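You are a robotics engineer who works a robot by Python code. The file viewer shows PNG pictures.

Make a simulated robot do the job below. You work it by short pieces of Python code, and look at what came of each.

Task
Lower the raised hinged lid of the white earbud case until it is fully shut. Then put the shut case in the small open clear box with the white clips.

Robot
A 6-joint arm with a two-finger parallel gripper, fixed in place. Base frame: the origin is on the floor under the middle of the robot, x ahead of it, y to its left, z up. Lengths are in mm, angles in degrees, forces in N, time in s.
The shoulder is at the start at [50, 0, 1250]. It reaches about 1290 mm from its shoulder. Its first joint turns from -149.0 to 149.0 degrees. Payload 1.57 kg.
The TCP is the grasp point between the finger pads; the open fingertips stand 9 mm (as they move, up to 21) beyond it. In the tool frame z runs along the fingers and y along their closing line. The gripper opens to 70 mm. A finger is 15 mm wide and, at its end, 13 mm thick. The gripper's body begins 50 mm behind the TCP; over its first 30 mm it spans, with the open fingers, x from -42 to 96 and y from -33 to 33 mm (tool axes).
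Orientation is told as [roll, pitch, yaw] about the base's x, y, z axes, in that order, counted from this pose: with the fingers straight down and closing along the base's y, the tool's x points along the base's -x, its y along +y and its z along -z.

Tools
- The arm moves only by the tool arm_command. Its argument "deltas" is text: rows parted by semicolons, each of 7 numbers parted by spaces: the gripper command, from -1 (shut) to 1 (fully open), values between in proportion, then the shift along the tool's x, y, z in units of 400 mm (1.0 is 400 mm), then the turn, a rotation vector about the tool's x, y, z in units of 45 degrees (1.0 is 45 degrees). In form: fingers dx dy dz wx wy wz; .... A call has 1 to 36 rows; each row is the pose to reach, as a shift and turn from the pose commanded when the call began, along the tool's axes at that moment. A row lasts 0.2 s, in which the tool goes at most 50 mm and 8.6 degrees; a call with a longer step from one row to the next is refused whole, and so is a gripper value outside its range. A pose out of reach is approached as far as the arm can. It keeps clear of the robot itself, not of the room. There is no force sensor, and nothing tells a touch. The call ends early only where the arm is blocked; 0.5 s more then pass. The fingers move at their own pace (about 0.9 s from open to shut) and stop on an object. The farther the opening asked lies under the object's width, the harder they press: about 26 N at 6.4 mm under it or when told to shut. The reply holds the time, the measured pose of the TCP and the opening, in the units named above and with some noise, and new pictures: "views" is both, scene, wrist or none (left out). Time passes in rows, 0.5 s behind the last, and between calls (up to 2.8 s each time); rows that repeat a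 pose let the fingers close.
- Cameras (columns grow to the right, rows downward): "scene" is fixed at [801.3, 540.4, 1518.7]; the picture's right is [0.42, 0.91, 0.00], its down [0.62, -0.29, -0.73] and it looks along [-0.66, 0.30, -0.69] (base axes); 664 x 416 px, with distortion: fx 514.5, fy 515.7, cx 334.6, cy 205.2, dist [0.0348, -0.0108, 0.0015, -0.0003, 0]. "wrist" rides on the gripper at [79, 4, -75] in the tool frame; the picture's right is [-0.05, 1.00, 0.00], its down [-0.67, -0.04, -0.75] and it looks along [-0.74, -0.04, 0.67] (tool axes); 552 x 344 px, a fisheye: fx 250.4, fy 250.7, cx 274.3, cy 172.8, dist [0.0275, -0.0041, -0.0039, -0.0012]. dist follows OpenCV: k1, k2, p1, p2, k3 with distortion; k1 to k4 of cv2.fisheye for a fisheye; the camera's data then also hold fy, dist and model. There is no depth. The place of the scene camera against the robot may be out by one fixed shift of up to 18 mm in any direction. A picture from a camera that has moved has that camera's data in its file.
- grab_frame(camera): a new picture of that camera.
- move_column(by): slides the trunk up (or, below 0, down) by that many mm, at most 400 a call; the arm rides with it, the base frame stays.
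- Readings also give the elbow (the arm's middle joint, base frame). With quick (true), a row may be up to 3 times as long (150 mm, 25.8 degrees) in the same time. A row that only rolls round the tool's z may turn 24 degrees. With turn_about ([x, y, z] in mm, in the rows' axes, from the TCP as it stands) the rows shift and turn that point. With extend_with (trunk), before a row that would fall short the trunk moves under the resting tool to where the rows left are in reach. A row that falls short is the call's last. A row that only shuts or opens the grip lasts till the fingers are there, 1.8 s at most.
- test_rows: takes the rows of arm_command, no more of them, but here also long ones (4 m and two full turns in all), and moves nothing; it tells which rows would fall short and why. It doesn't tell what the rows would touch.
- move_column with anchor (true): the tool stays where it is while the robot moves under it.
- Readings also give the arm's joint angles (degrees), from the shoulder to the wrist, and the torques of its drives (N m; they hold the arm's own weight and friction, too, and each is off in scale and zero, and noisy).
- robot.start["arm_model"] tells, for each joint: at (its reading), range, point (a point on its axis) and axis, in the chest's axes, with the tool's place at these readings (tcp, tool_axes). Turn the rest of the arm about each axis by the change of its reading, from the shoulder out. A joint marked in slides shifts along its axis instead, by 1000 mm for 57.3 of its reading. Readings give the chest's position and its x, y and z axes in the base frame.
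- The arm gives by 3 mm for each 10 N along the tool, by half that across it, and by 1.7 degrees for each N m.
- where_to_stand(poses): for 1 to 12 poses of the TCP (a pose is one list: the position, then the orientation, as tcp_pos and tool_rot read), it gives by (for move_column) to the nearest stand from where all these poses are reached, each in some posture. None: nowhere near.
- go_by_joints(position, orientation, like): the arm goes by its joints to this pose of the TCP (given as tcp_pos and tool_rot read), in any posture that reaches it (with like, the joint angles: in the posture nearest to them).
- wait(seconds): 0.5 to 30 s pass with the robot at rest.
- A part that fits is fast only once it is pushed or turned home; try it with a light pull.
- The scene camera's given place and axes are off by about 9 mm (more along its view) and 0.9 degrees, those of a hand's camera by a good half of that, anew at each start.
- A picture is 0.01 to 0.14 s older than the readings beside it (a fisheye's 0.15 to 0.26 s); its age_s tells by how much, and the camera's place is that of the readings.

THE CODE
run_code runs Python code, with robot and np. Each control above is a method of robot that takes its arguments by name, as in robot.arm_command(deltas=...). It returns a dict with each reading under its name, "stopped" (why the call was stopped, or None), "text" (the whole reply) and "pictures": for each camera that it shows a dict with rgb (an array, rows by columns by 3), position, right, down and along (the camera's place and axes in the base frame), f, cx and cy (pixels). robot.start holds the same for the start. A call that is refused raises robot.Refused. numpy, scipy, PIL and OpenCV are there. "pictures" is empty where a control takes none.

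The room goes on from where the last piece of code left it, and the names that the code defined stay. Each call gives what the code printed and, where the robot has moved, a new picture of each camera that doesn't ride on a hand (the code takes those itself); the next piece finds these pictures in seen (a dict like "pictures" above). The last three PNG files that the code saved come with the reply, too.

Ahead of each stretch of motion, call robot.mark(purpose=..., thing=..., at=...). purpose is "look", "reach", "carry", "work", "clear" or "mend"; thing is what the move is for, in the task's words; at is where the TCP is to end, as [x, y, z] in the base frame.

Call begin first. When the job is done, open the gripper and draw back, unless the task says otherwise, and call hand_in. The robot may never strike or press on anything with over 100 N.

Request:
begin()

```text
The code runs in /workdir/runs/start0.
t: 0.0
tcp_pos: [-202.8, 632.7, 1064.2]
tool_rot: [0.0, 0.0, 0.0]
opening: 69.4
joint angles: [-111.8, 0.0, 5.6, 5.9, 0.0, -90.0, 111.9]
joint torques: [0.0, -0.03, 0.13, 0.28, 0.04, 0.01, -0.02]
elbow: [-166.6, 541.9, 1249.5]
trunk travel left (down, up): [-745.0, 225.0]
chest position: [0.5, 0.5, 1250.1]
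chest axes: [[1.0, 0.0, 0.0002], [0.0, 1.0, -0.0001], [-0.0002, 0.0001, 1.0]]
at 0 s; pictures: scene
```

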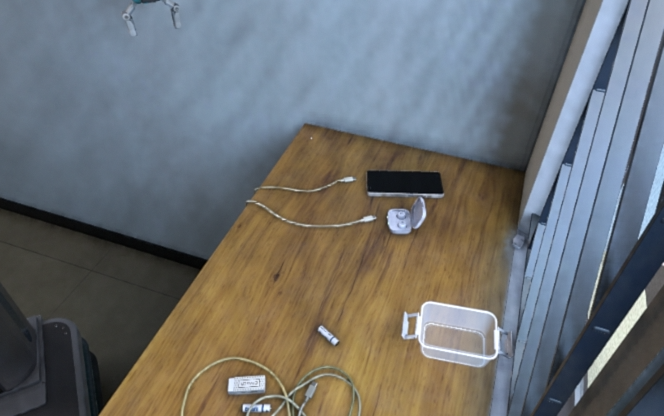

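```python
import pprint
from PIL import Image
import cv2
s=robot.start
for k,v in s.items():
    if k!='pictures': print(k, v)
for k,p in s['pictures'].items():
    print(k,{a:b for a,b in p.items() if a!='rgb'})
im=s['pictures']['scene']['rgb']
Image.fromarray(im).resize((1328*1,832),Image.LANCZOS).save('full.png')
Image.fromarray(im[160:260,350:460]).resize((1100,1000),Image.BICUBIC).save('case.png')
Image.fromarray(im[280:390,390:530]).resize((1120,880),Image.BICUBIC).save('box.png')
```

```text
stopped None
text t: 0.0
tcp_pos: [-202.8, 632.7, 1064.2]
tool_rot: [0.0, 0.0, 0.0]
opening: 69.4
joint angles: [-111.8, 0.0, 5.6, 5.9, 0.0, -90.0, 111.9]
joint torques: [0.0, -0.03, 0.13, 0.28, 0.04, 0.01, -0.02]
elbow: [-166.6, 541.9, 1249.5]
trunk travel left (down, up): [-745.0, 225.0]
chest position: [0.5, 0.5, 1250.1]
chest axes: [[1.0, 0.0, 0.0002], [0.0, 1.0, -0.0001], [-0.0002, 0.0001, 1.0]]
t 0.0
tcp_pos [-202.8, 632.7, 1064.2]
tool_rot [0.0, 0.0, 0.0]
opening 69.4
joint angles [-111.8, 0.0, 5.6, 5.9, 0.0, -90.0, 111.9]
joint torques [0.0, -0.03, 0.13, 0.28, 0.04, 0.01, -0.02]
elbow [-166.6, 541.9, 1249.5]
trunk travel left (down, up) [-745.0, 225.0]
chest position [0.5, 0.5, 1250.1]
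chest axes [[1.0, 0.0, 0.0002], [0.0, 1.0, -0.0001], [-0.0002, 0.0001, 1.0]]
arm_model {'at': [-111.84, 0.0, 5.63, 5.93, -0.04, -89.99, 111.87], 'range': [[-147.0, 147.0], [0.0, 0.0], [0.0, 18.0], [0.0, 18.0], [-164.0, 164.0], [-115.0, 115.0], [-172.0, 172.0]], 'point': [[50.2, -0.1, -109.9], [50.2, -0.1, 0.1], [-120.3, 425.3, 0.2], [-166.2, 539.9, 0.2], [-166.2, 539.9, 0.2], [-203.4, 632.7, 0.2], [-203.3, 632.8, -64.8]], 'axis': [[-0.0002, 0.0001, -1.0], [0.0, 0.0, 0.0], [-0.3719, 0.9283, 0.0001], [-0.3719, 0.9283, 0.0001], [-0.3719, 0.9283, 0.0001], [0.9283, 0.3719, 0.0007], [0.0005, 0.0006, -1.0]], 'slides': [False, False, True, True, False, False, False], 'tcp': [-203.3, 632.8, -185.9], 'tool_axes': [[-1.0, 0.0006, -0.0005], [0.0006, 1.0, 0.0006], [0.0005, 0.0006, -1.0]]}
scene {'position': array([ 801.3,  540.4, 1518.7]), 'right': array([0.4191, 0.9079, 0.    ]), 'down': array([ 0.6247, -0.2884, -0.7257]), 'along': array([-0.6589,  0.3041, -0.688 ]), 'f': 514.5, 'cx': 334.6, 'cy': 205.2, 'fy': 515.7, 'dist': array([ 0.0348, -0.0108,  0.0015, -0.0003,  0.    ]), 'model': 'radial', 'age_s': 0.035}
wrist {'position': array([-282.4,  638.9, 1138.9]), 'right': array([0.0539, 0.9985, 0.001 ]), 'down': array([ 0.6661, -0.0367,  0.7449]), 'along': array([ 0.744 , -0.0394, -0.6671]), 'f': 250.4, 'cx': 274.3, 'cy': 172.8, 'fy': 250.7, 'dist': array([ 0.0275, -0.0041, -0.0039, -0.0012]), 'model': 'fisheye', 'age_s': 0.22}
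at 0 s; pictures: full.png, case.png, box.png
```

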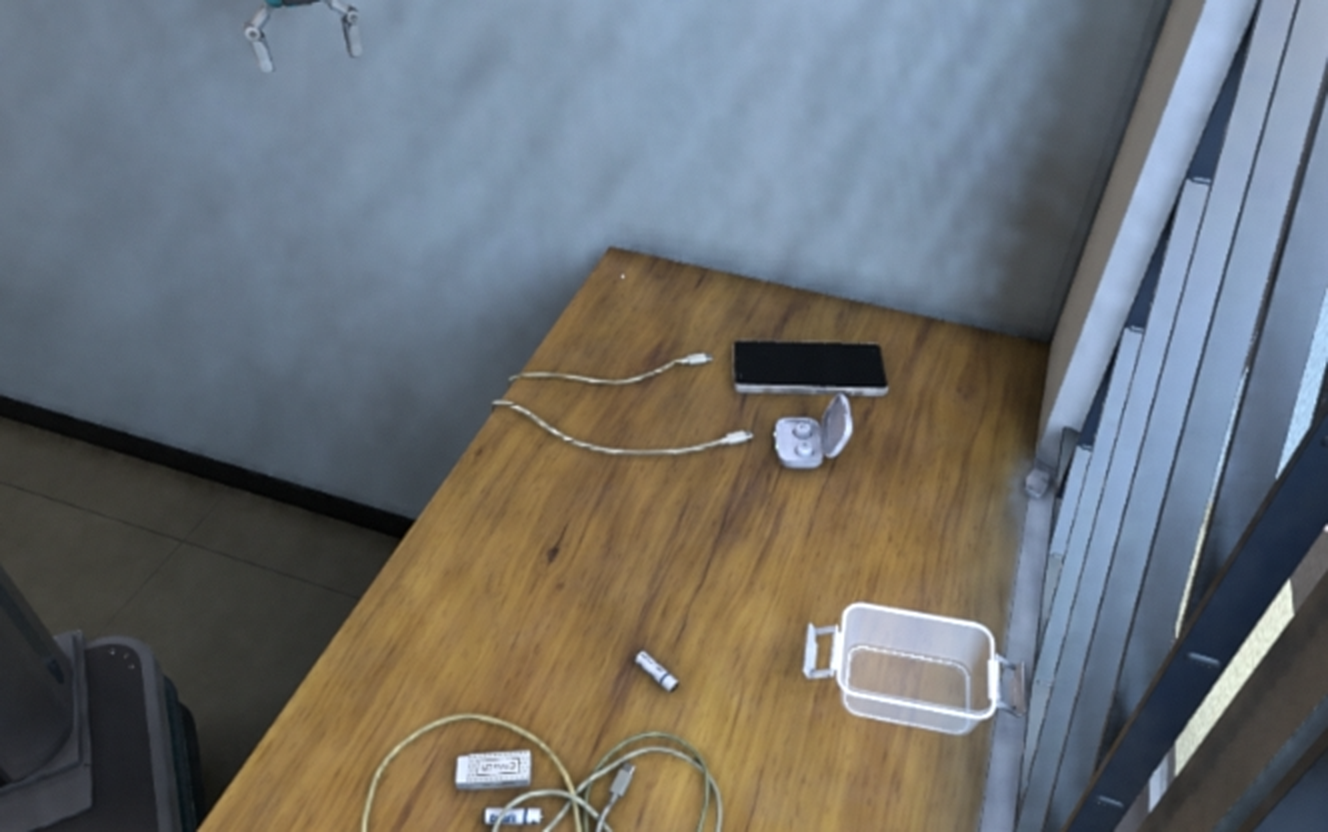

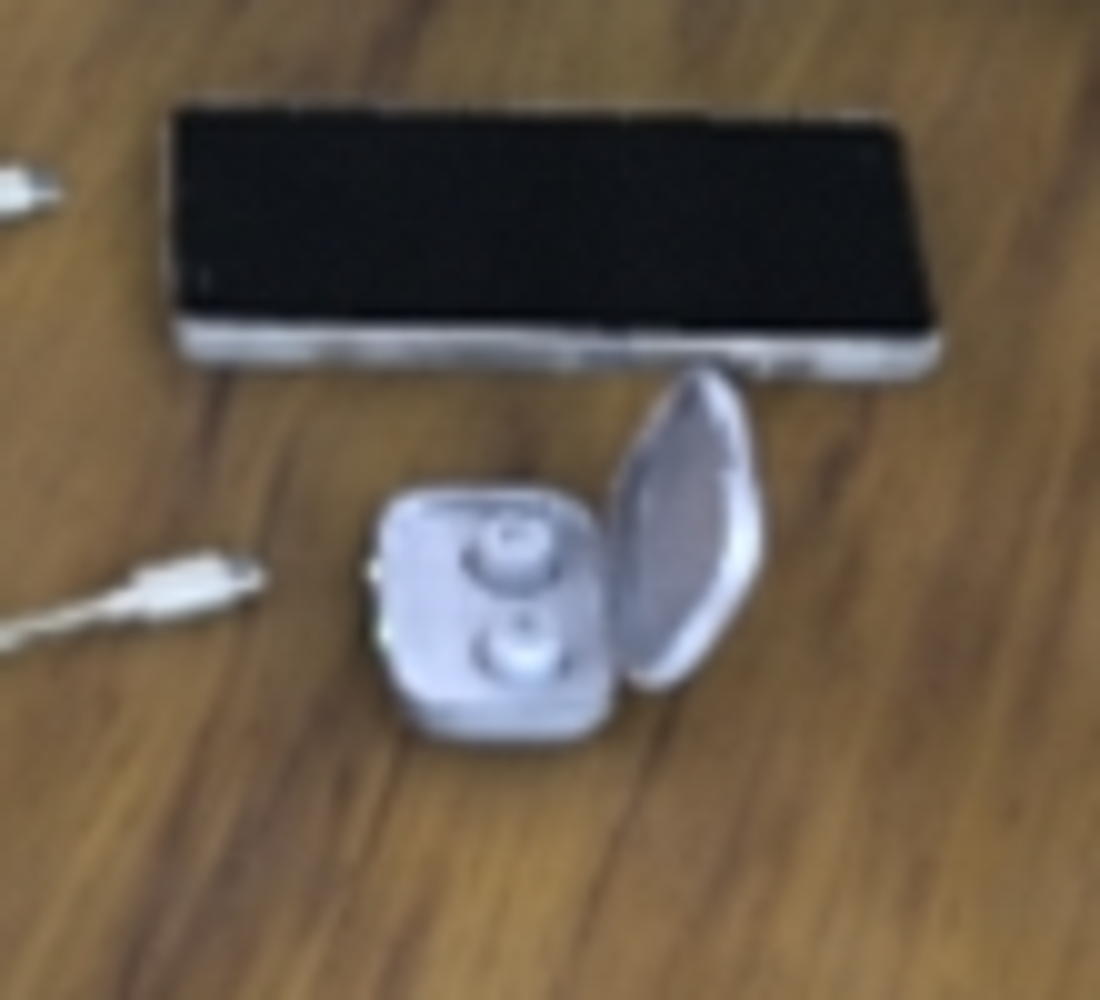

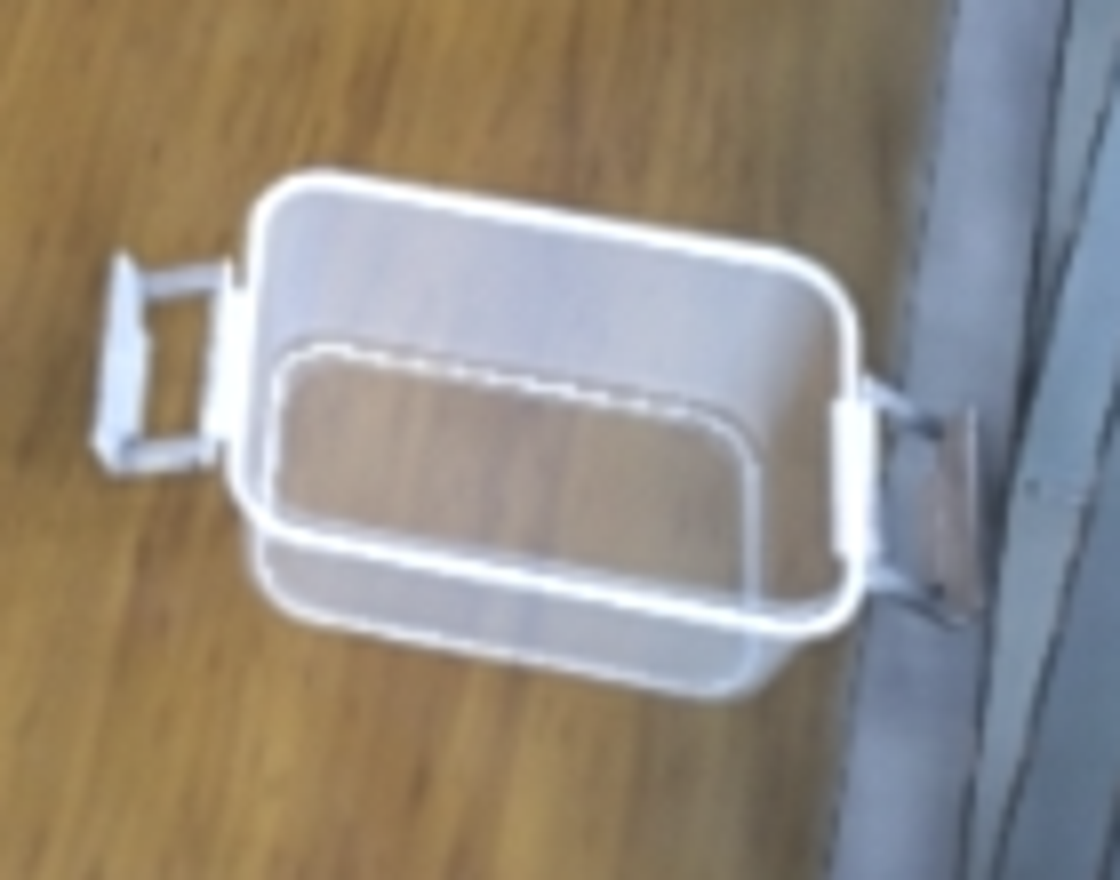

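```python
from scipy.spatial.transform import Rotation as Rot
from scipy.optimize import least_squares
def camR(p): return np.array([p['right'],p['down'],p['along']])
def Kmat(p): return np.array([[p['f'],0,p['cx']],[0,p['fy'],p['cy']],[0,0,1.]])
def ray(p,uv):
    uv=np.array(uv,float).reshape(-1,1,2)
    if p['model']=='fisheye': n=cv2.fisheye.undistortPoints(uv,Kmat(p),np.array(p['dist'],float))
    else: n=cv2.undistortPoints(uv,Kmat(p),np.array(p['dist'],float))
    n=n.reshape(-1,2); d=np.c_[n,np.ones(len(n))]@camR(p)
    d/=np.linalg.norm(d,axis=1)[:,None]
    return d[0] if len(d)==1 else d
def proj(p,X):
    X=np.array(X,float).reshape(-1,3); c=(X-p['position'])@camR(p).T
    if p['model']=='fisheye':
        r=np.hypot(c[:,0],c[:,1]); th=np.arctan2(r,c[:,2]); k=p['dist']
        td=th*(1+k[0]*th**2+k[1]*th**4+k[2]*th**6+k[3]*th**8)
        u=np.c_[p['f']*td*c[:,0]/r+p['cx'],p['fy']*td*c[:,1]/r+p['cy']]
    else:
        u=cv2.projectPoints(c.reshape(-1,1,3),np.zeros(3),np.zeros(3),Kmat(p),np.array(p['dist'],float))[0].reshape(-1,2)
    return u[0] if len(u)==1 else u
def onz(p,uv,z):
    d=ray(p,uv); t=(z-p['position'][2])/d[...,2]
    return p['position']+d*np.array(t)[...,None]
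def tri(obs):
    A=np.zeros((3,3));b=np.zeros(3)
    for p,uv in obs:
        d=ray(p,uv);M=np.eye(3)-np.outer(d,d);A+=M;b+=M@p['position']
    X=np.linalg.solve(A,b)
    return X,[np.round(proj(p,X)-uv,1) for p,uv in obs]
S0=s['pictures']['scene'];W0=s['pictures']['wrist']
Image.fromarray(W0['rgb']).resize((1656,1032),Image.BICUBIC).save('w.png')
np.set_printoptions(precision=1,suppress=True)
for z in (700,750,800):
    print(z)
    for n,uv in dict(case=(399,222),box=(457,340),corner=(305,124),c2=(523,170),edge=(100,415),ph1=(367,171),ph2=(440,173),ph3=(443,193)).items(): print(n,onz(S0,uv,z))
print(proj(S0,[s['tcp_pos']]))
```

```text
700
case [ 126.9 1010.1  700. ]
box [430.3 955.2 700. ]
corner [-313.6  964.6  700. ]
c2 [  97.8 1380.1  700. ]
edge [302.2 356.2 700. ]
ph1 [ -61.  1027.1  700. ]
ph2 [  21.5 1187.4  700. ]
ph3 [  86.7 1153.   700. ]
750
case [168.1 981.5 750. ]
box [453.  929.8 750. ]
corner [-245.5  938.7  750. ]
c2 [ 140.8 1328.8  750. ]
edge [332.7 367.5 750. ]
ph1 [ -8.3 997.4 750. ]
ph2 [  69.1 1147.8  750. ]
ph3 [ 130.3 1115.6  750. ]
800
case [209.3 952.8 800. ]
box [475.6 904.5 800. ]
corner [-177.4  912.8  800. ]
c2 [ 183.8 1277.5  800. ]
edge [363.1 378.7 800. ]
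ph1 [ 44.3 967.7 800. ]
ph2 [ 116.8 1108.3  800. ]
ph3 [ 174.  1078.2  800. ]
[160.5  37.6]
at 0 s; pictures: w.png
```

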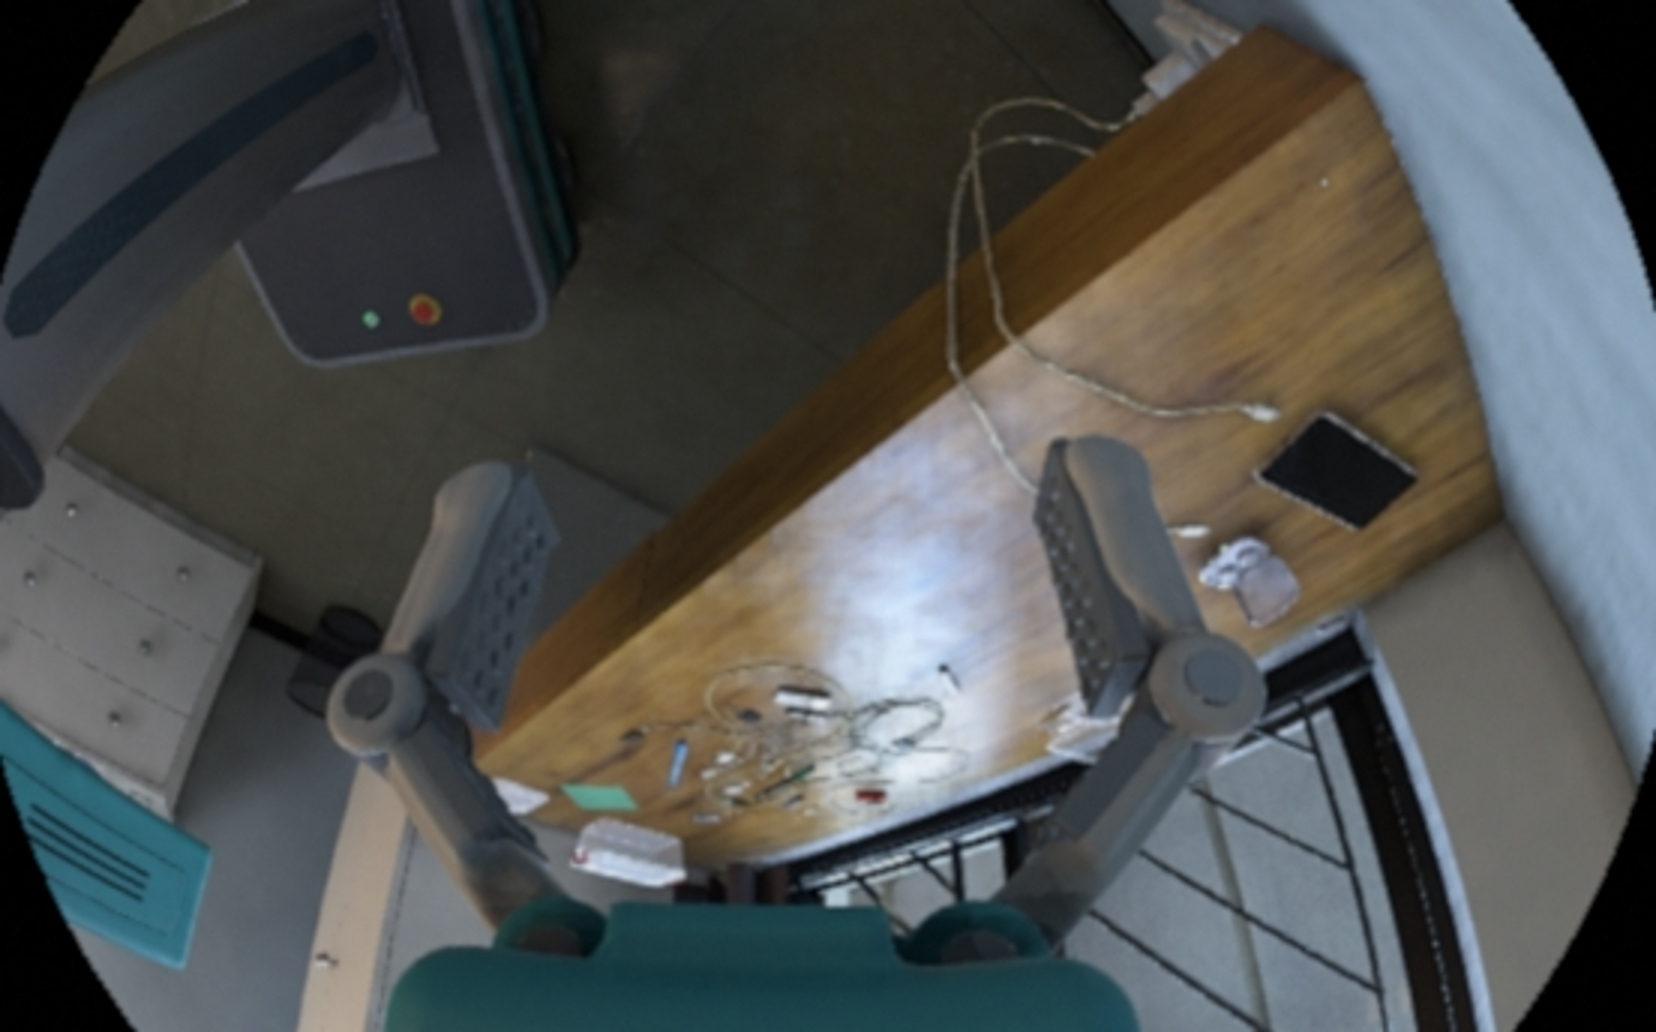

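```python
def crop(p,x0,y0,x1,y1,sc,name,pts=None,grid=10):
    im=Image.fromarray(p['rgb'][y0:y1,x0:x1]).resize(((x1-x0)*sc,(y1-y0)*sc),Image.BICUBIC)
    a=np.array(im)
    def T(u,v): return (int(round((u-x0+.5)*sc-.5)),int(round((v-y0+.5)*sc-.5)))
    if grid:
        for u in range((x0//grid+1)*grid,x1,grid):
            x,_=T(u,0); cv2.line(a,(x,0),(x,8),(255,255,0),1); cv2.putText(a,str(u),(x-14,22),0,0.4,(255,255,0),1)
        for v in range((y0//grid+1)*grid,y1,grid):
            _,y=T(0,v); cv2.line(a,(0,y),(8,y),(255,255,0),1); cv2.putText(a,str(v),(10,y+4),0,0.4,(255,255,0),1)
    if pts is not None:
        for u,v in np.array(pts).reshape(-1,2): cv2.circle(a,T(u,v),2,(255,0,0),-1)
    Image.fromarray(a).save(name)
crop(W0,380,120,490,220,10,'a.png')
crop(S0,330,155,460,245,9,'b.png')
crop(W0,150,200,400,310,5,'c.png')
pairs={'dot':((311.2,138),(441.3,60.4)),'corner':((305,123.5),(453.5,25.5)),'plug1':((355.5,178.8),(426,137.5)),'plug2':((376,218),(402.5,176.5))}
for n,(a,b) in pairs.items(): print(n,tri([(S0,a),(W0,b)]))
```

```text
dot (array([-145.2,  913.6,  777.9]), [array([-0.5,  0.5]), array([0.9, 0.3])])
corner (array([-210.1,  923.1,  775.5]), [array([-0.8,  0.8]), array([1.7, 0.4])])
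plug1 (array([ 31.5, 945.5, 773.9]), [array([-0.6,  0.6]), array([0.8, 0.3])])
plug2 (array([157.7, 929.9, 772.5]), [array([-0.5,  0.5]), array([0.5, 0.2])])
at 0 s; pictures: a.png, b.png, c.png
```

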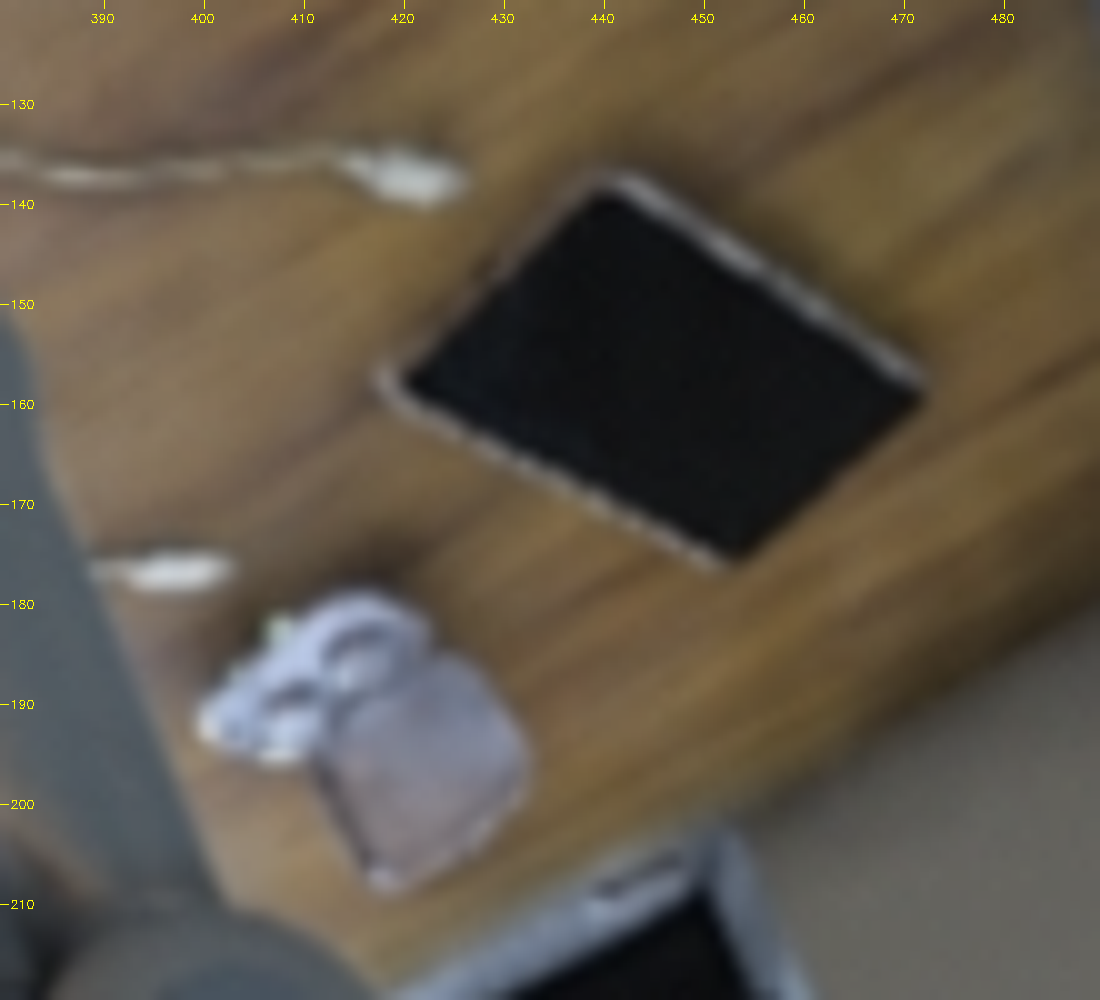

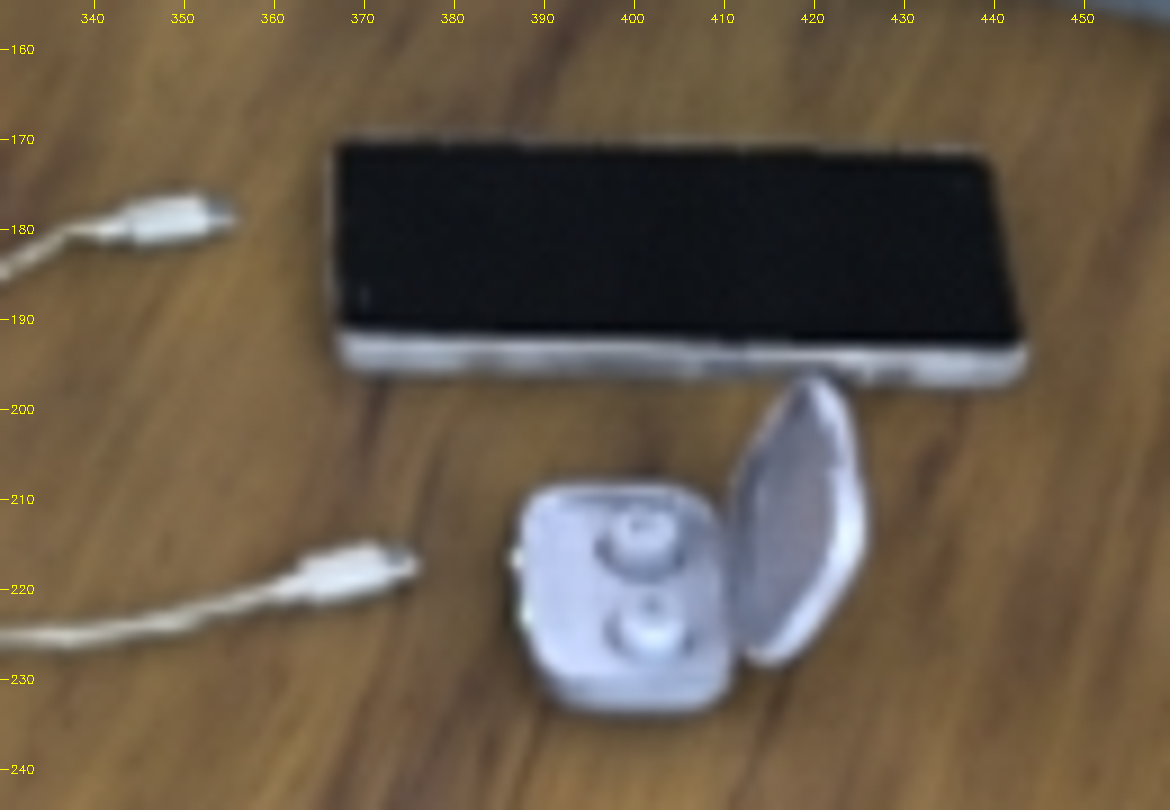

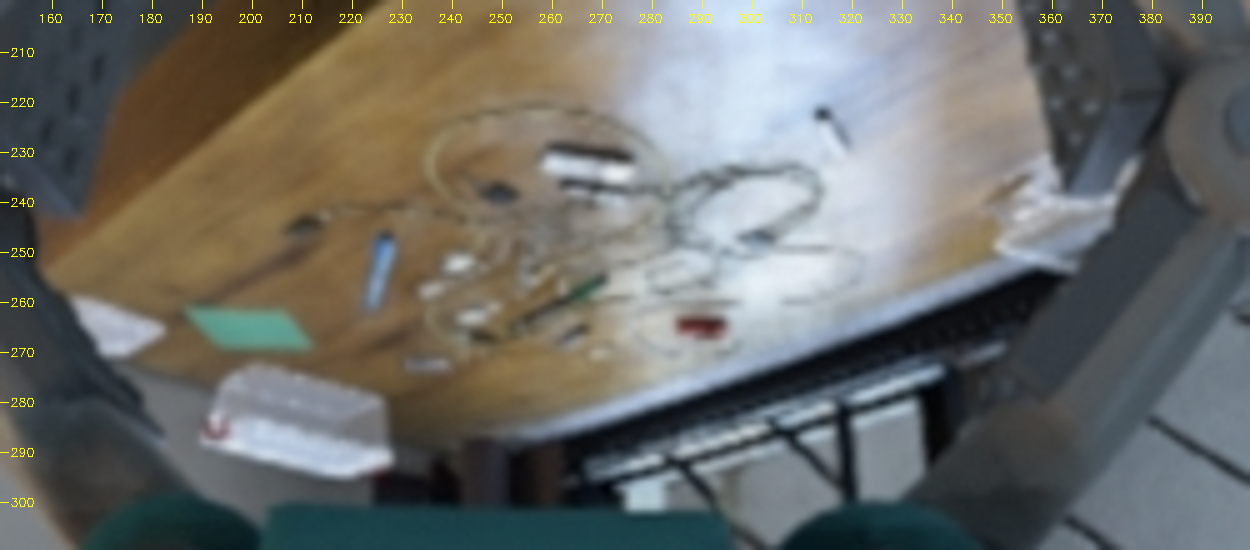

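```python
pairs={'ph_a':((367,170.5),(440.5,137.5)),'ph_b':((367.5,191),(419,158)),'ph_c':((443,192.8),(453,176)),'ph_d':((439.5,172),(472.5,159.3)),
'bud1':((401.3,213.3),(414.8,186)),'bud2':((402.5,224),(407.5,193.5)),'led1':((387.3,216.6),(407.7,182.8)),'led2':((388.3,223),(403.3,187))}
for n,(a,b) in pairs.items(): print(n,tri([(S0,a),(W0,b)]))
for n,uv in dict(fl=(389,210),fr=(390.5,229),br=(410,229.5),bl=(409,210)).items(): print(n,onz(S0,uv,792))
print('box rim')
for z in (815,825,835):
  print(z,[onz(S0,uv,z) for uv in [(422,300),(497,313),(498,361),(418,346)]])
print('box bottom',[onz(S0,uv,773) for uv in [(424,321.5),(485,333),(484,369),(422,356.5)]])
print('table edge',[onz(S0,uv,772) for uv in [(305,124),(100,415),(523,170),(515,240),(490,415)]])
print(robot.test_rows(deltas="1 0 0 0.1 0 0 0; 1 0 0 0.2 0 0 0;1 0 0 0.4 0 0 0")['text'])
print(robot.test_rows(deltas="1 -0.9 0.7 0 0 0 0; 1 -0.9 0.7 0.4 0 0 0")['text'])
print(robot.where_to_stand(poses=[[195,962,800,0,0,0],[195,962,900,0,0,0]])['text'])
print(robot.where_to_stand(poses=[[195,962,800,0,0,0],[470,915,800,0,0,0]])['text'])
```

```text
ph_a (array([ 24.6, 977.5, 781.4]), [array([-0.5,  0.6]), array([0.7, 0.3])])
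ph_b (array([ 86.1, 946.2, 781.2]), [array([-0.8,  0.8]), array([1. , 0.4])])
ph_c (array([ 158.8, 1088.9,  779.8]), [array([-1.1,  1.4]), array([1.3, 0.6])])
ph_d (array([  96.6, 1121.6,  779.7]), [array([-0.8,  1.1]), array([1. , 0.5])])
bud1 (array([181.5, 972.3, 787. ]), [array([-1.4,  1.4]), array([1.4, 0.6])])
bud2 (array([209.1, 959.7, 788.2]), [array([-1.1,  1.1]), array([1. , 0.4])])
led1 (array([172.1, 947.2, 781.8]), [array([-0.7,  0.6]), array([0.7, 0.3])])
led2 (array([188.5, 940.5, 781.4]), [array([-0.6,  0.6]), array([0.6, 0.2])])
fl [164.5 956.1 792. ]
fr [212.5 932.6 792. ]
br [229.6 966.6 792. ]
bl [181.5 992.9 792. ]
box rim
815 [array([395.5, 887.6, 815. ]), array([467.8, 984.5, 815. ]), array([537.5, 932.1, 815. ]), array([466.3, 836.4, 815. ])]
825 [array([401.3, 882.7, 825. ]), array([472.6, 978.2, 825. ]), array([541.3, 926.5, 825. ]), array([471. , 832.2, 825. ])]
835 [array([407.1, 877.8, 835. ]), array([477.3, 971.9, 835. ]), array([545., 921., 835.]), array([475.8, 828. , 835. ])]
box bottom [array([410.5, 887.9, 773. ]), array([471.6, 968.1, 773. ]), array([523.9, 926.9, 773. ]), array([465.1, 849.9, 773. ])]
table edge [array([-215.5,  927.3,  772. ]), array([346.1, 372.4, 772. ]), array([ 159.7, 1306.2,  772. ]), array([ 324.2, 1150.4,  772. ]), array([586.6, 890.6, 772. ])]
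would fall short: row 1, 2, 3 (row 1: the arm can't take that pose from this posture; short by 39.0 mm and 0.0 degrees; no clear posture reaches the last pose from here; with extend_with the robot looks for a place from which the rows are in reach)
would fall short: row 2 (row 2: the arm can't take that pose from this posture; short by 160.0 mm and 0.0 degrees; no clear posture reaches the last pose from here; with extend_with the robot looks for a place from which the rows are in reach)
by: None
by: None
at 0 s; pictures: scene
```

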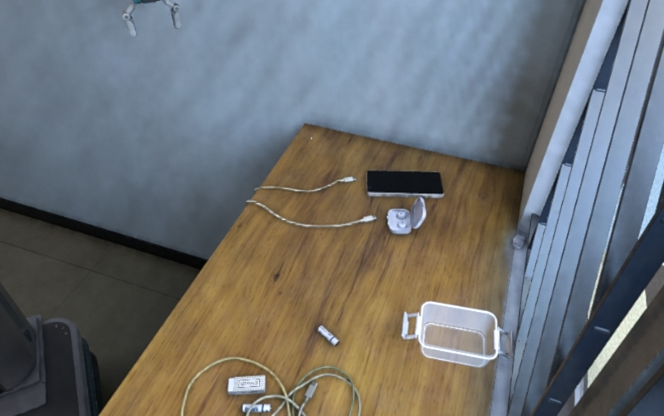

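```python
for z in (764.2,789.2,800,814.2,864.2,1064.2):
    print(z,robot.where_to_stand(poses=[[195,962,z,0,0,0]])['text'], robot.where_to_stand(poses=[[470,915,z,0,0,0]])['text'])
for dz in (0.005,0.01,0.02,0.05,-0.02,-0.05):
    print(dz,robot.test_rows(deltas=f"1 0 0 {dz} 0 0 0")['text'])
print(robot.test_rows(deltas="1 -0.995 0.823 0 0 0 0")['text'])
print(robot.test_rows(deltas="1 -1.68 0.706 0 0 0 0")['text'])
import inspect
print([m for m in dir(robot) if not m.startswith('_')])
for m in ['arm_command','move_column','go_by_joints','test_rows','grab_frame','mark']:
    try: print(m,inspect.signature(getattr(robot,m)),getattr(robot,m).__doc__)
    except Exception as e: print(m,e)
```

```text
764.2 by: -300.0 by: -300.0
789.2 by: None by: None
800 by: None by: None
814.2 by: None by: None
864.2 by: -200.0 by: -200.0
1064.2 by: 0.0 by: 0.0
0.005 every row is in reach
0.01 would fall short: row 1 (row 1: the arm can't take that pose from this posture; short by 4.0 mm and 0.0 degrees; no clear posture reaches the last pose from here; with extend_with the robot looks for a place from which the rows are in reach)
0.02 would fall short: row 1 (row 1: the arm can't take that pose from this posture; short by 8.0 mm and 0.0 degrees; no clear posture reaches the last pose from here; with extend_with the robot looks for a place from which the rows are in reach)
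0.05 would fall short: row 1 (row 1: the arm can't take that pose from this posture; short by 20.0 mm and 0.0 degrees; no clear posture reaches the last pose from here; with extend_with the robot looks for a place from which the rows are in reach)
-0.02 would fall short: row 1 (row 1: the arm can't take that pose from this posture; short by 8.0 mm and 0.0 degrees; no clear posture reaches the last pose from here; with extend_with the robot looks for a place from which the rows are in reach)
-0.05 would fall short: row 1 (row 1: the arm can't take that pose from this posture; short by 20.0 mm and 0.0 degrees; no clear posture reaches the last pose from here; with extend_with the robot looks for a place from which the rows are in reach)
every row is in reach
every row is in reach
['Refused', 'start']
arm_command (**given) None
move_column (**given) None
go_by_joints (**given) None
test_rows (**given) None
grab_frame (**given) None
mark (**given) None
at 0 s; pictures: scene
```

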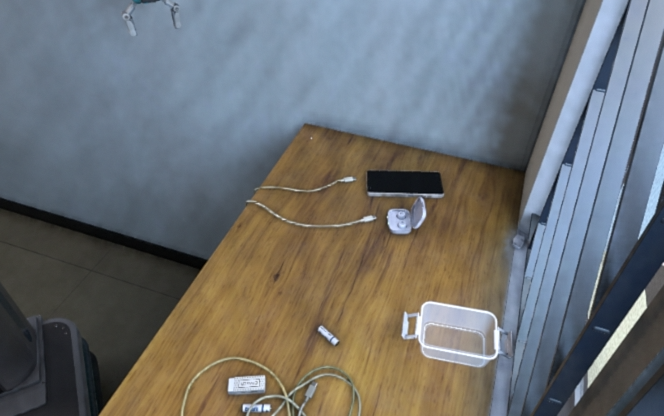

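```python
def rect(p,c,z,ang,W,H,sc,name=None,grid=10,img=None):
    # top view of plane z, centred at c, picture right = direction ang
    a=np.radians(ang);ex=np.array([np.cos(a),np.sin(a),0]);ey=np.array([-np.sin(a),np.cos(a),0])
    xs=(np.arange(W*sc)-W*sc/2)/sc;ys=-(np.arange(H*sc)-H*sc/2)/sc
    X,Y=np.meshgrid(xs,ys);P=np.array([c[0],c[1],z])+X[...,None]*ex+Y[...,None]*ey
    return remapP(p,P,W,H,sc,name,grid,img)
def remapP(p,P,W,H,sc,name,grid,img=None):
    uv=proj(p,P.reshape(-1,3)).reshape(P.shape[0],P.shape[1],2).astype(np.float32)
    o=cv2.remap(p['rgb'] if img is None else img,uv[...,0],uv[...,1],cv2.INTER_CUBIC)
    if grid:
        for gx in range(-(W//2//grid)*grid,W//2+1,grid):
            x=int(gx*sc+W*sc/2); cv2.putText(o,str(gx),(x-10,12),0,0.4,(255,255,0),1)
            for gy in range(-(H//2//grid)*grid,H//2+1,grid):
                y=int(-gy*sc+H*sc/2); cv2.drawMarker(o,(x,y),(255,0,0),cv2.MARKER_CROSS,5 if (gx or gy) else 15,1)
        for gy in range(-(H//2//grid)*grid,H//2+1,grid): cv2.putText(o,str(gy),(2,int(-gy*sc+H*sc/2)+4),0,0.4,(255,255,0),1)
    if name: Image.fromarray(o).save(name)
    return o
# average several scene frames for less grain
fr=[robot.grab_frame(camera='scene')['pictures']['scene']['rgb'].astype(float) for i in range(8)]
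SA=dict(S0);SA['rgb']=np.mean(fr,0).round().astype(np.uint8)
a=rect(SA,(467.5,909),817,53,180,120,5);b=rect(SA,(467.5,909),773,53,180,120,5)
Image.fromarray(np.vstack([a,b])).save('a.png')
rect(SA,(196,962),790,-26,110,110,8,'b.png')
crop(SA,110,0,200,50,10,'c.png',pts=proj(S0,[np.array(s['tcp_pos'])+[0,y,z] for y in(-35,35) for z in (0,-9)]))
```

```text
at 0 s; pictures: a.png, b.png, c.png
```

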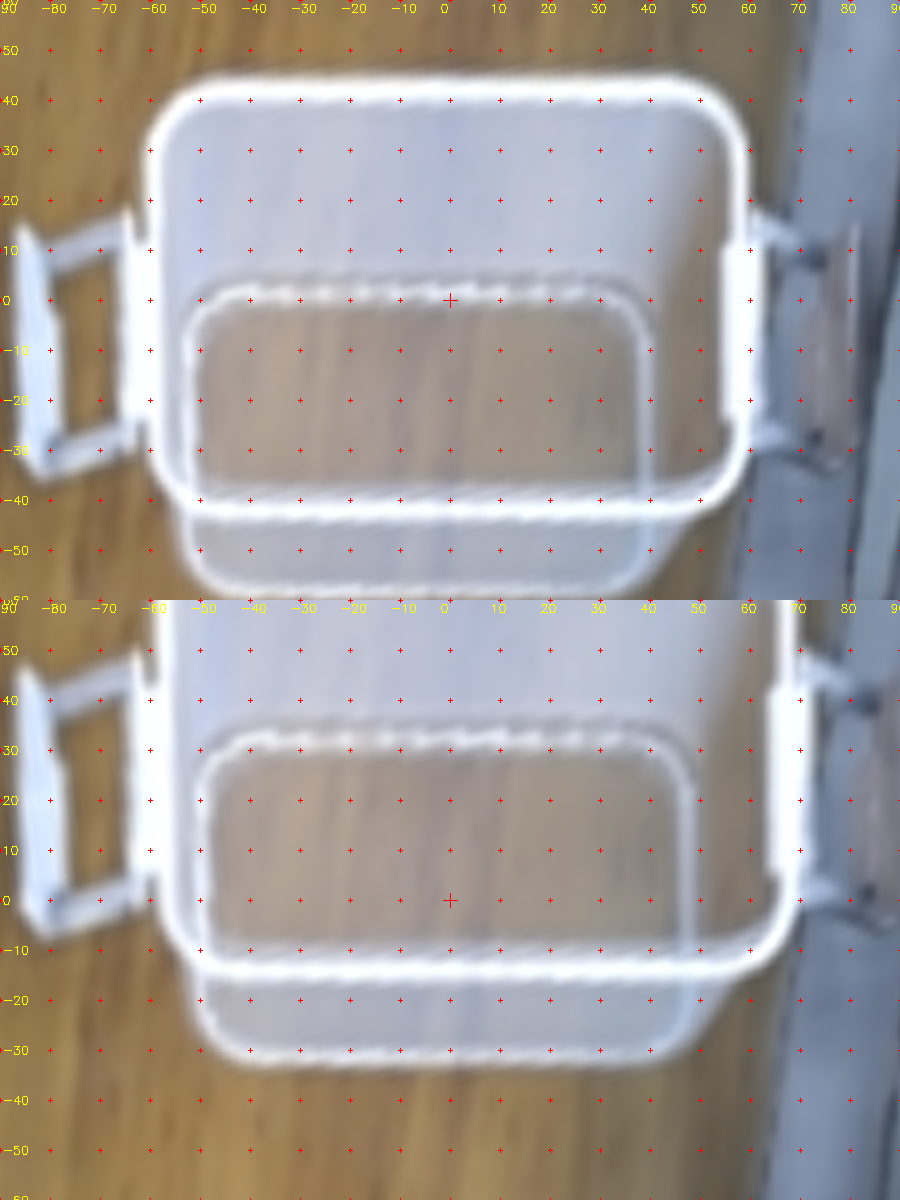

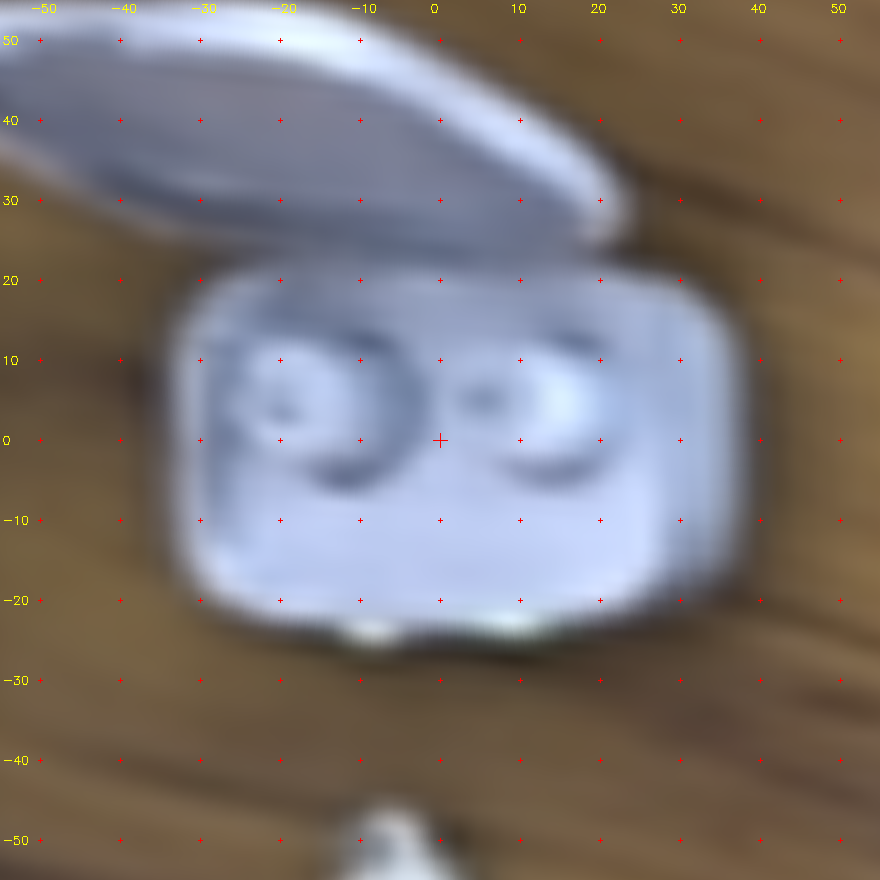

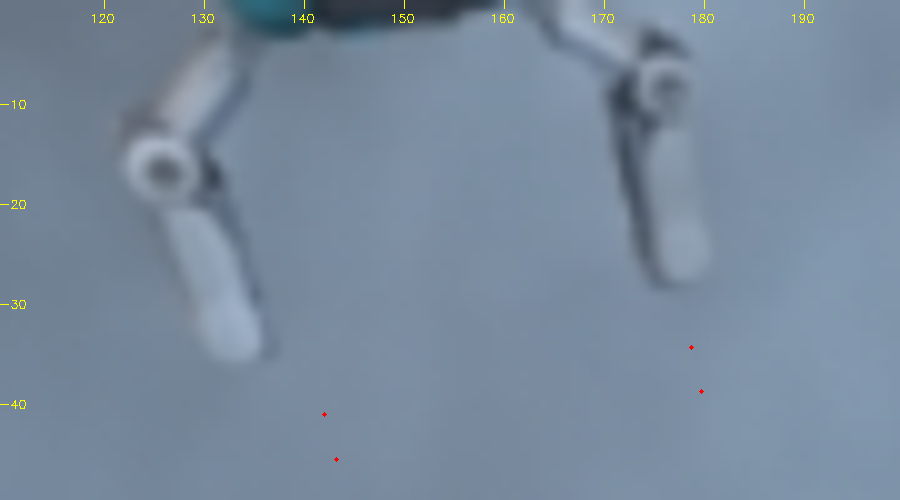

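```python
def grab(cam,n=4):
    rs=[robot.grab_frame(camera=cam) for i in range(n)]
    ps=[r['pictures'][cam] for r in rs]
    p=dict(ps[-1]);p['rgb']=np.mean([q['rgb'].astype(float) for q in ps],0).round().astype(np.uint8)
    for k in('position','right','down','along'): p[k]=np.mean([q[k] for q in ps],0)
    U,_,Vt=np.linalg.svd(camR(p));M=U@Vt;p['right'],p['down'],p['along']=M
    return p
W0a=grab('wrist')
print(robot.grab_frame(camera='wrist')['text'])
robot.mark(purpose='reach',thing='lid of the earbud case',at=[-203,633,904])
r=robot.move_column(by=-160);print(r['text']);last=r
W1=grab('wrist');S1=grab('scene')
print({a:b for a,b in W1.items() if a!='rgb'})
Image.fromarray(W1['rgb']).resize((1656,1032),Image.BICUBIC).save('w.png')
crop(S1,130,50,230,130,10,'c.png',pts=proj(S0,[np.array(r['tcp_pos'])+[0,y,z] for y in(-35,35) for z in (0,-9)]))
```

```text
taken
t: 2.1
tcp_pos: [-204.5, 633.9, 903.5]
tool_rot: [0.0, -0.1, 0.0]
opening: 69.4
joint angles: [-111.9, 0.0, 5.6, 5.9, -0.1, -90.0, 111.9]
joint torques: [-0.41, 0.0, -0.41, 0.15, 0.01, 0.01, -0.01]
elbow: [-166.4, 543.5, 1089.2]
trunk travel left (down, up): [-585.0, 385.0]
chest position: [0.0, 0.7, 1089.6]
chest axes: [[1.0, 0.0, 0.0002], [0.0, 1.0, -0.0002], [-0.0002, 0.0002, 1.0]]
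{'position': array([-283.2,  638.5,  979.5]), 'right': array([0.1, 1. , 0. ]), 'down': array([ 0.7, -0. ,  0.7]), 'along': array([ 0.7, -0. , -0.7]), 'f': 250.4, 'cx': 274.3, 'cy': 172.8, 'fy': 250.7, 'dist': array([ 0., -0., -0., -0.]), 'model': 'fisheye', 'age_s': 0.225}
at 2 s; pictures: scene, w.png, c.png
```

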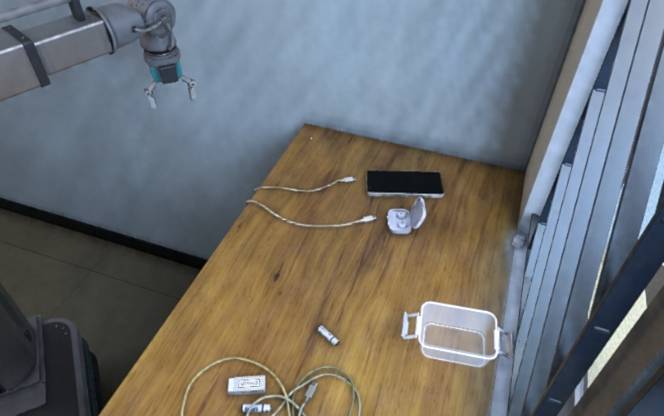

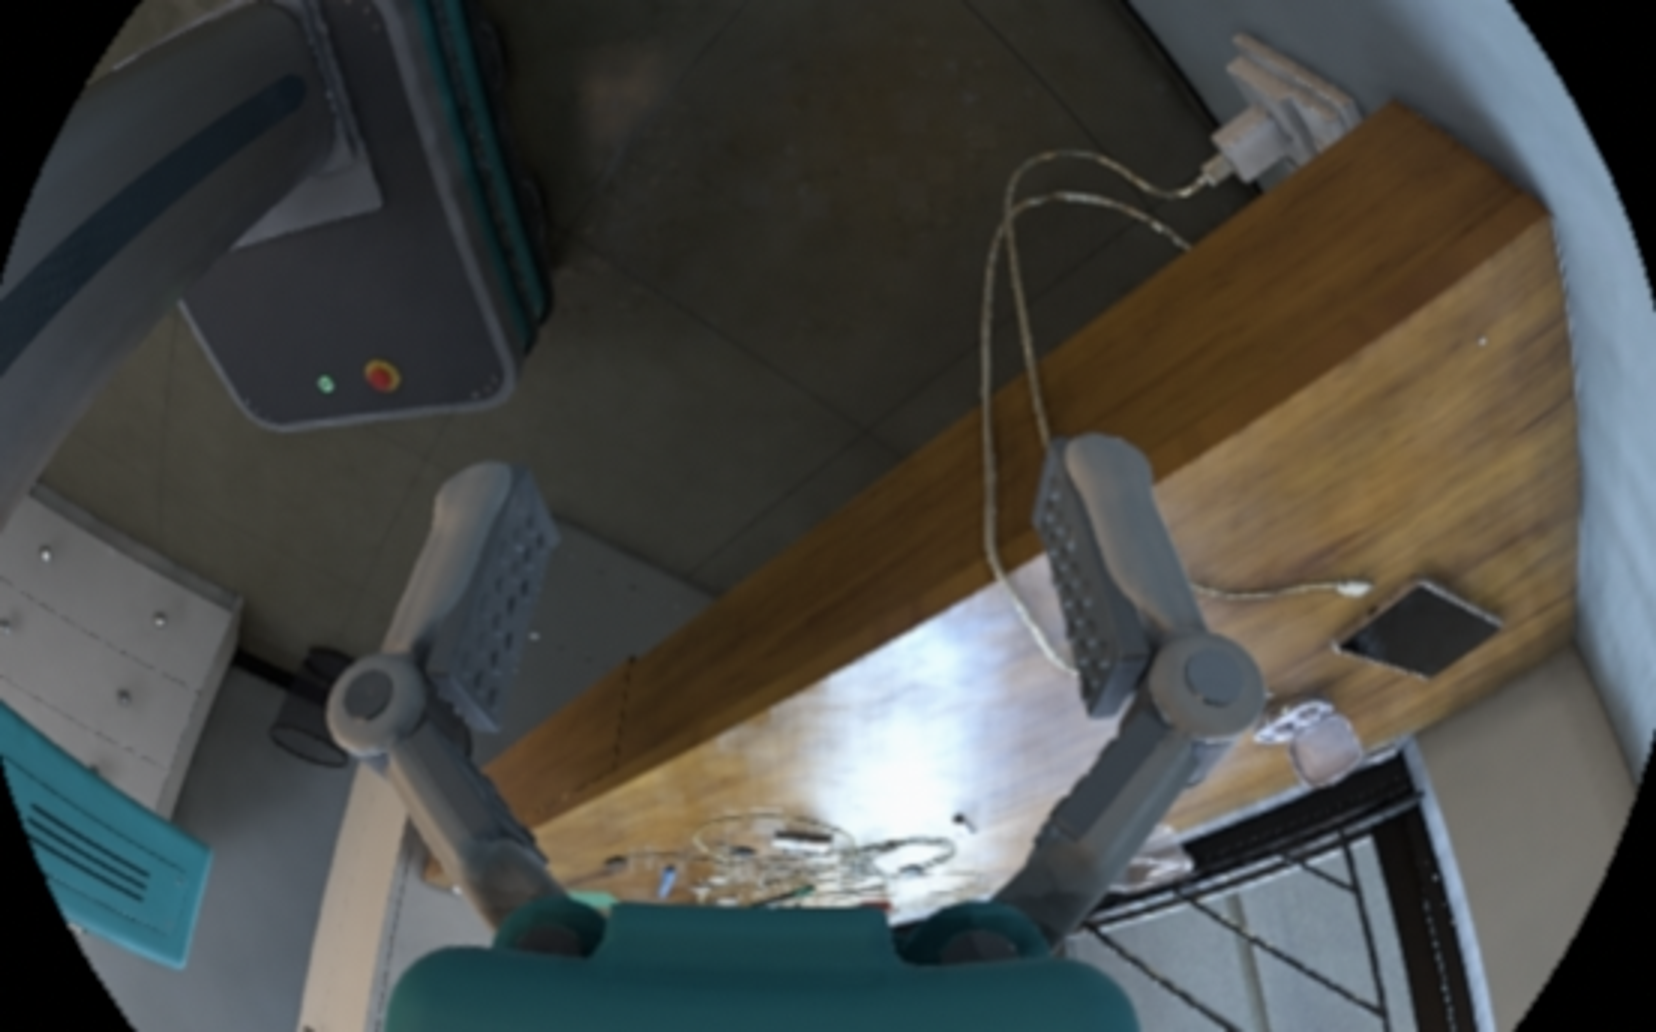

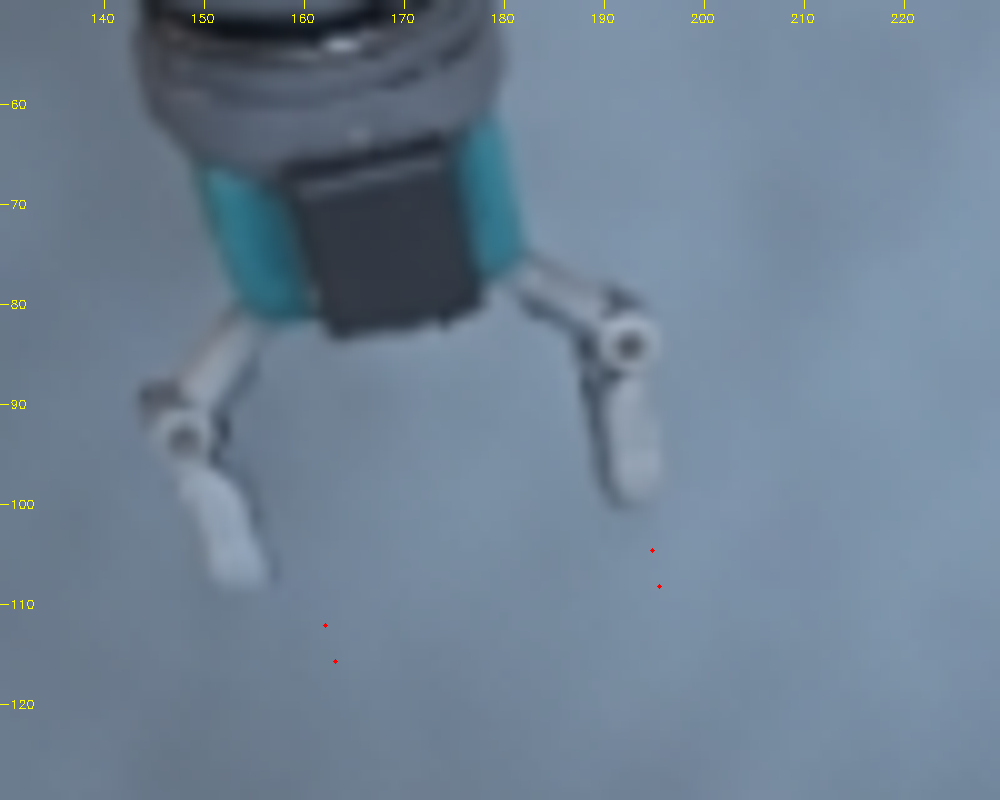

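```python
def f3(u,v): return ((u+.5)/3-.5,(v+.5)/3-.5)
prs={'dot':((1324,182),(1482,341)),'corner':((1361,77),(1550,214)),'plug1':((1262,413),(1353,589)),'ph_a':((1323,413),(1422,581)),'ph_b':((1256,475),(1336,648)),'ph_c':((1360,529),(1426,679)),'ph_d':((1419,478),(1503,625)),'lidtop':((1283,611),(1346,772))}
for n,(a,b) in prs.items(): print(n,tri([(W0a,f3(*a)),(W1,f3(*b))]))
R0=np.diag([-1.,1,-1])
def Rtool(rpy): return Rot.from_euler('xyz',rpy,degrees=True).as_matrix()@R0
cmd={'p':np.array([-203.3,633.,904.]),'R':Rtool([0,0,0]),'g':1.0}
def rows_from(poses):
    out=[]
    for p,R,g in poses:
        d=cmd['R'].T@(np.array(p)-cmd['p'])/400
        w=Rot.from_matrix(cmd['R'].T@R).as_rotvec(degrees=True)/45
        out.append(f"{g:.4f} "+" ".join(f"{x:.5f}" for x in np.r_[d,w]))
    return "; ".join(out)
def ease(n,a=0.3):
    # trapezoid speed profile
    t=(np.arange(200)+.5)/200;v=np.minimum(1,np.minimum(t,1-t)/a+0.15);c=np.r_[0,np.cumsum(v)];c/=c[-1]
    return np.interp(np.arange(1,n+1)/n,np.linspace(0,1,201),c)
def line(xy,yaw,g,n,g_from=0.0,g_to=1.0):
    p0=cmd['p'];p1=np.array([xy[0],xy[1],p0[2]]);R1=Rtool([0,0,yaw])
    w=Rot.from_matrix(R1@cmd['R'].T).as_rotvec();ps=[]
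    for i,u in enumerate(ease(n)):
        k=np.clip(((i+1)/n-g_from)/(g_to-g_from),0,1)
        ps.append((p0+(p1-p0)*u,Rot.from_rotvec(w*u).as_matrix()@cmd['R'],cmd['g']+(g-cmd['g'])*k))
    return ps
def run(poses):
    global last
    r=robot.arm_command(deltas=rows_from(poses));last=r
    cmd['p'],cmd['R'],cmd['g']=np.array(poses[-1][0],float),poses[-1][1],poses[-1][2]
    print(r['text']);print('stopped',r['stopped'],'cmd',cmd['p']);return r
def col(by):
    global last
    r=robot.move_column(by=by);last=r;cmd['p']=cmd['p']+[0,0,by];print(r['text']);print('stopped',r['stopped'],'cmd',cmd['p']);return r
f=np.array([np.cos(np.radians(64)),np.sin(np.radians(64))])
tgt=np.array([196,962])-45*f;print(tgt)
print(robot.test_rows(deltas=rows_from(line(tgt,64,-1,14)))['text'])
```

```text
dot (array([-136.2,  928.3,  754.4]), [array([-0.1,  0.2]), array([ 0.2, -0.2])])
corner (array([-205.9,  933.7,  756.3]), [array([-0.2,  0.3]), array([ 0.2, -0.4])])
plug1 (array([ 45.1, 940.9, 757.4]), [array([-0.3,  0.2]), array([ 0.4, -0.2])])
ph_a (array([ 42.5, 996.9, 758.8]), [array([ 0.1, -0.1]), array([-0.2,  0.1])])
ph_b (array([100.8, 954.2, 765.6]), [array([-0.,  0.]), array([ 0., -0.])])
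ph_c (array([ 183. , 1106.3,  759.3]), [array([-0.8,  0.4]), array([ 0.9, -0.5])])
ph_d (array([ 115.9, 1145. ,  758.5]), [array([ 0.1, -0. ]), array([-0.1,  0. ])])
lidtop (array([ 228.5, 1021.1,  809.1]), [array([ 0.5, -0.2]), array([-0.5,  0.2])])
[176.3 921.6]
every row is in reach
at 2 s; pictures: scene
```

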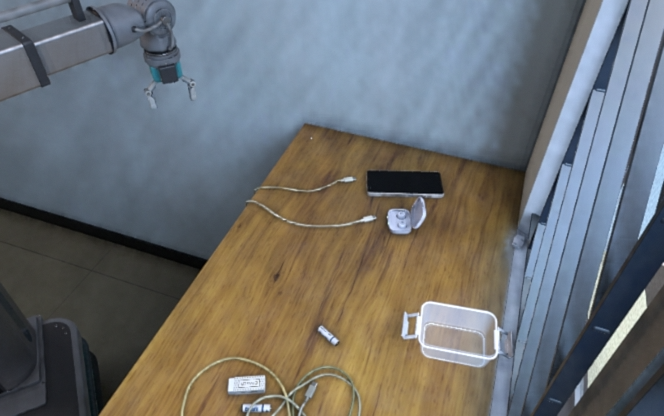

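```python
tgt=np.array([210,975])-40*f
robot.mark(purpose='reach',thing='lid of the earbud case',at=[float(tgt[0]),float(tgt[1]),904])
r=run(line(tgt,64,1,15))
W2=grab('wrist',6);S2=grab('scene')
Image.fromarray(W2['rgb']).resize((1656,1032),Image.BICUBIC).save('w.png')
crop(W2,215,50,335,180,8,'a.png')
```

```text
t: 5.0
tcp_pos: [121.2, 883.0, 904.4]
tool_rot: [0.1, 0.0, 52.1]
opening: 69.4
joint angles: [-85.4, 0.0, 11.5, 11.8, 0.1, -89.9, 33.3]
joint torques: [0.07, -0.01, 0.48, 0.45, 0.14, -0.07, -0.07]
elbow: [113.0, 783.6, 1088.3]
out of reach, approached as far as the arm can: row 12 (row 12: the arm can't take that pose from this posture; short by 30.0 mm and 4.0 degrees)
joints allow a turn about the tool's z of: [140.0, -200.0]
trunk travel left (down, up): [-585.0, 385.0]
chest position: [0.2, 0.7, 1089.9]
chest axes: [[1.0, 0.0, 0.0], [0.0, 1.0, -0.0002], [0.0, 0.0002, 1.0]]
stopped None cmd [192.5 939.  904. ]
at 5 s; pictures: scene, w.png, a.png
```

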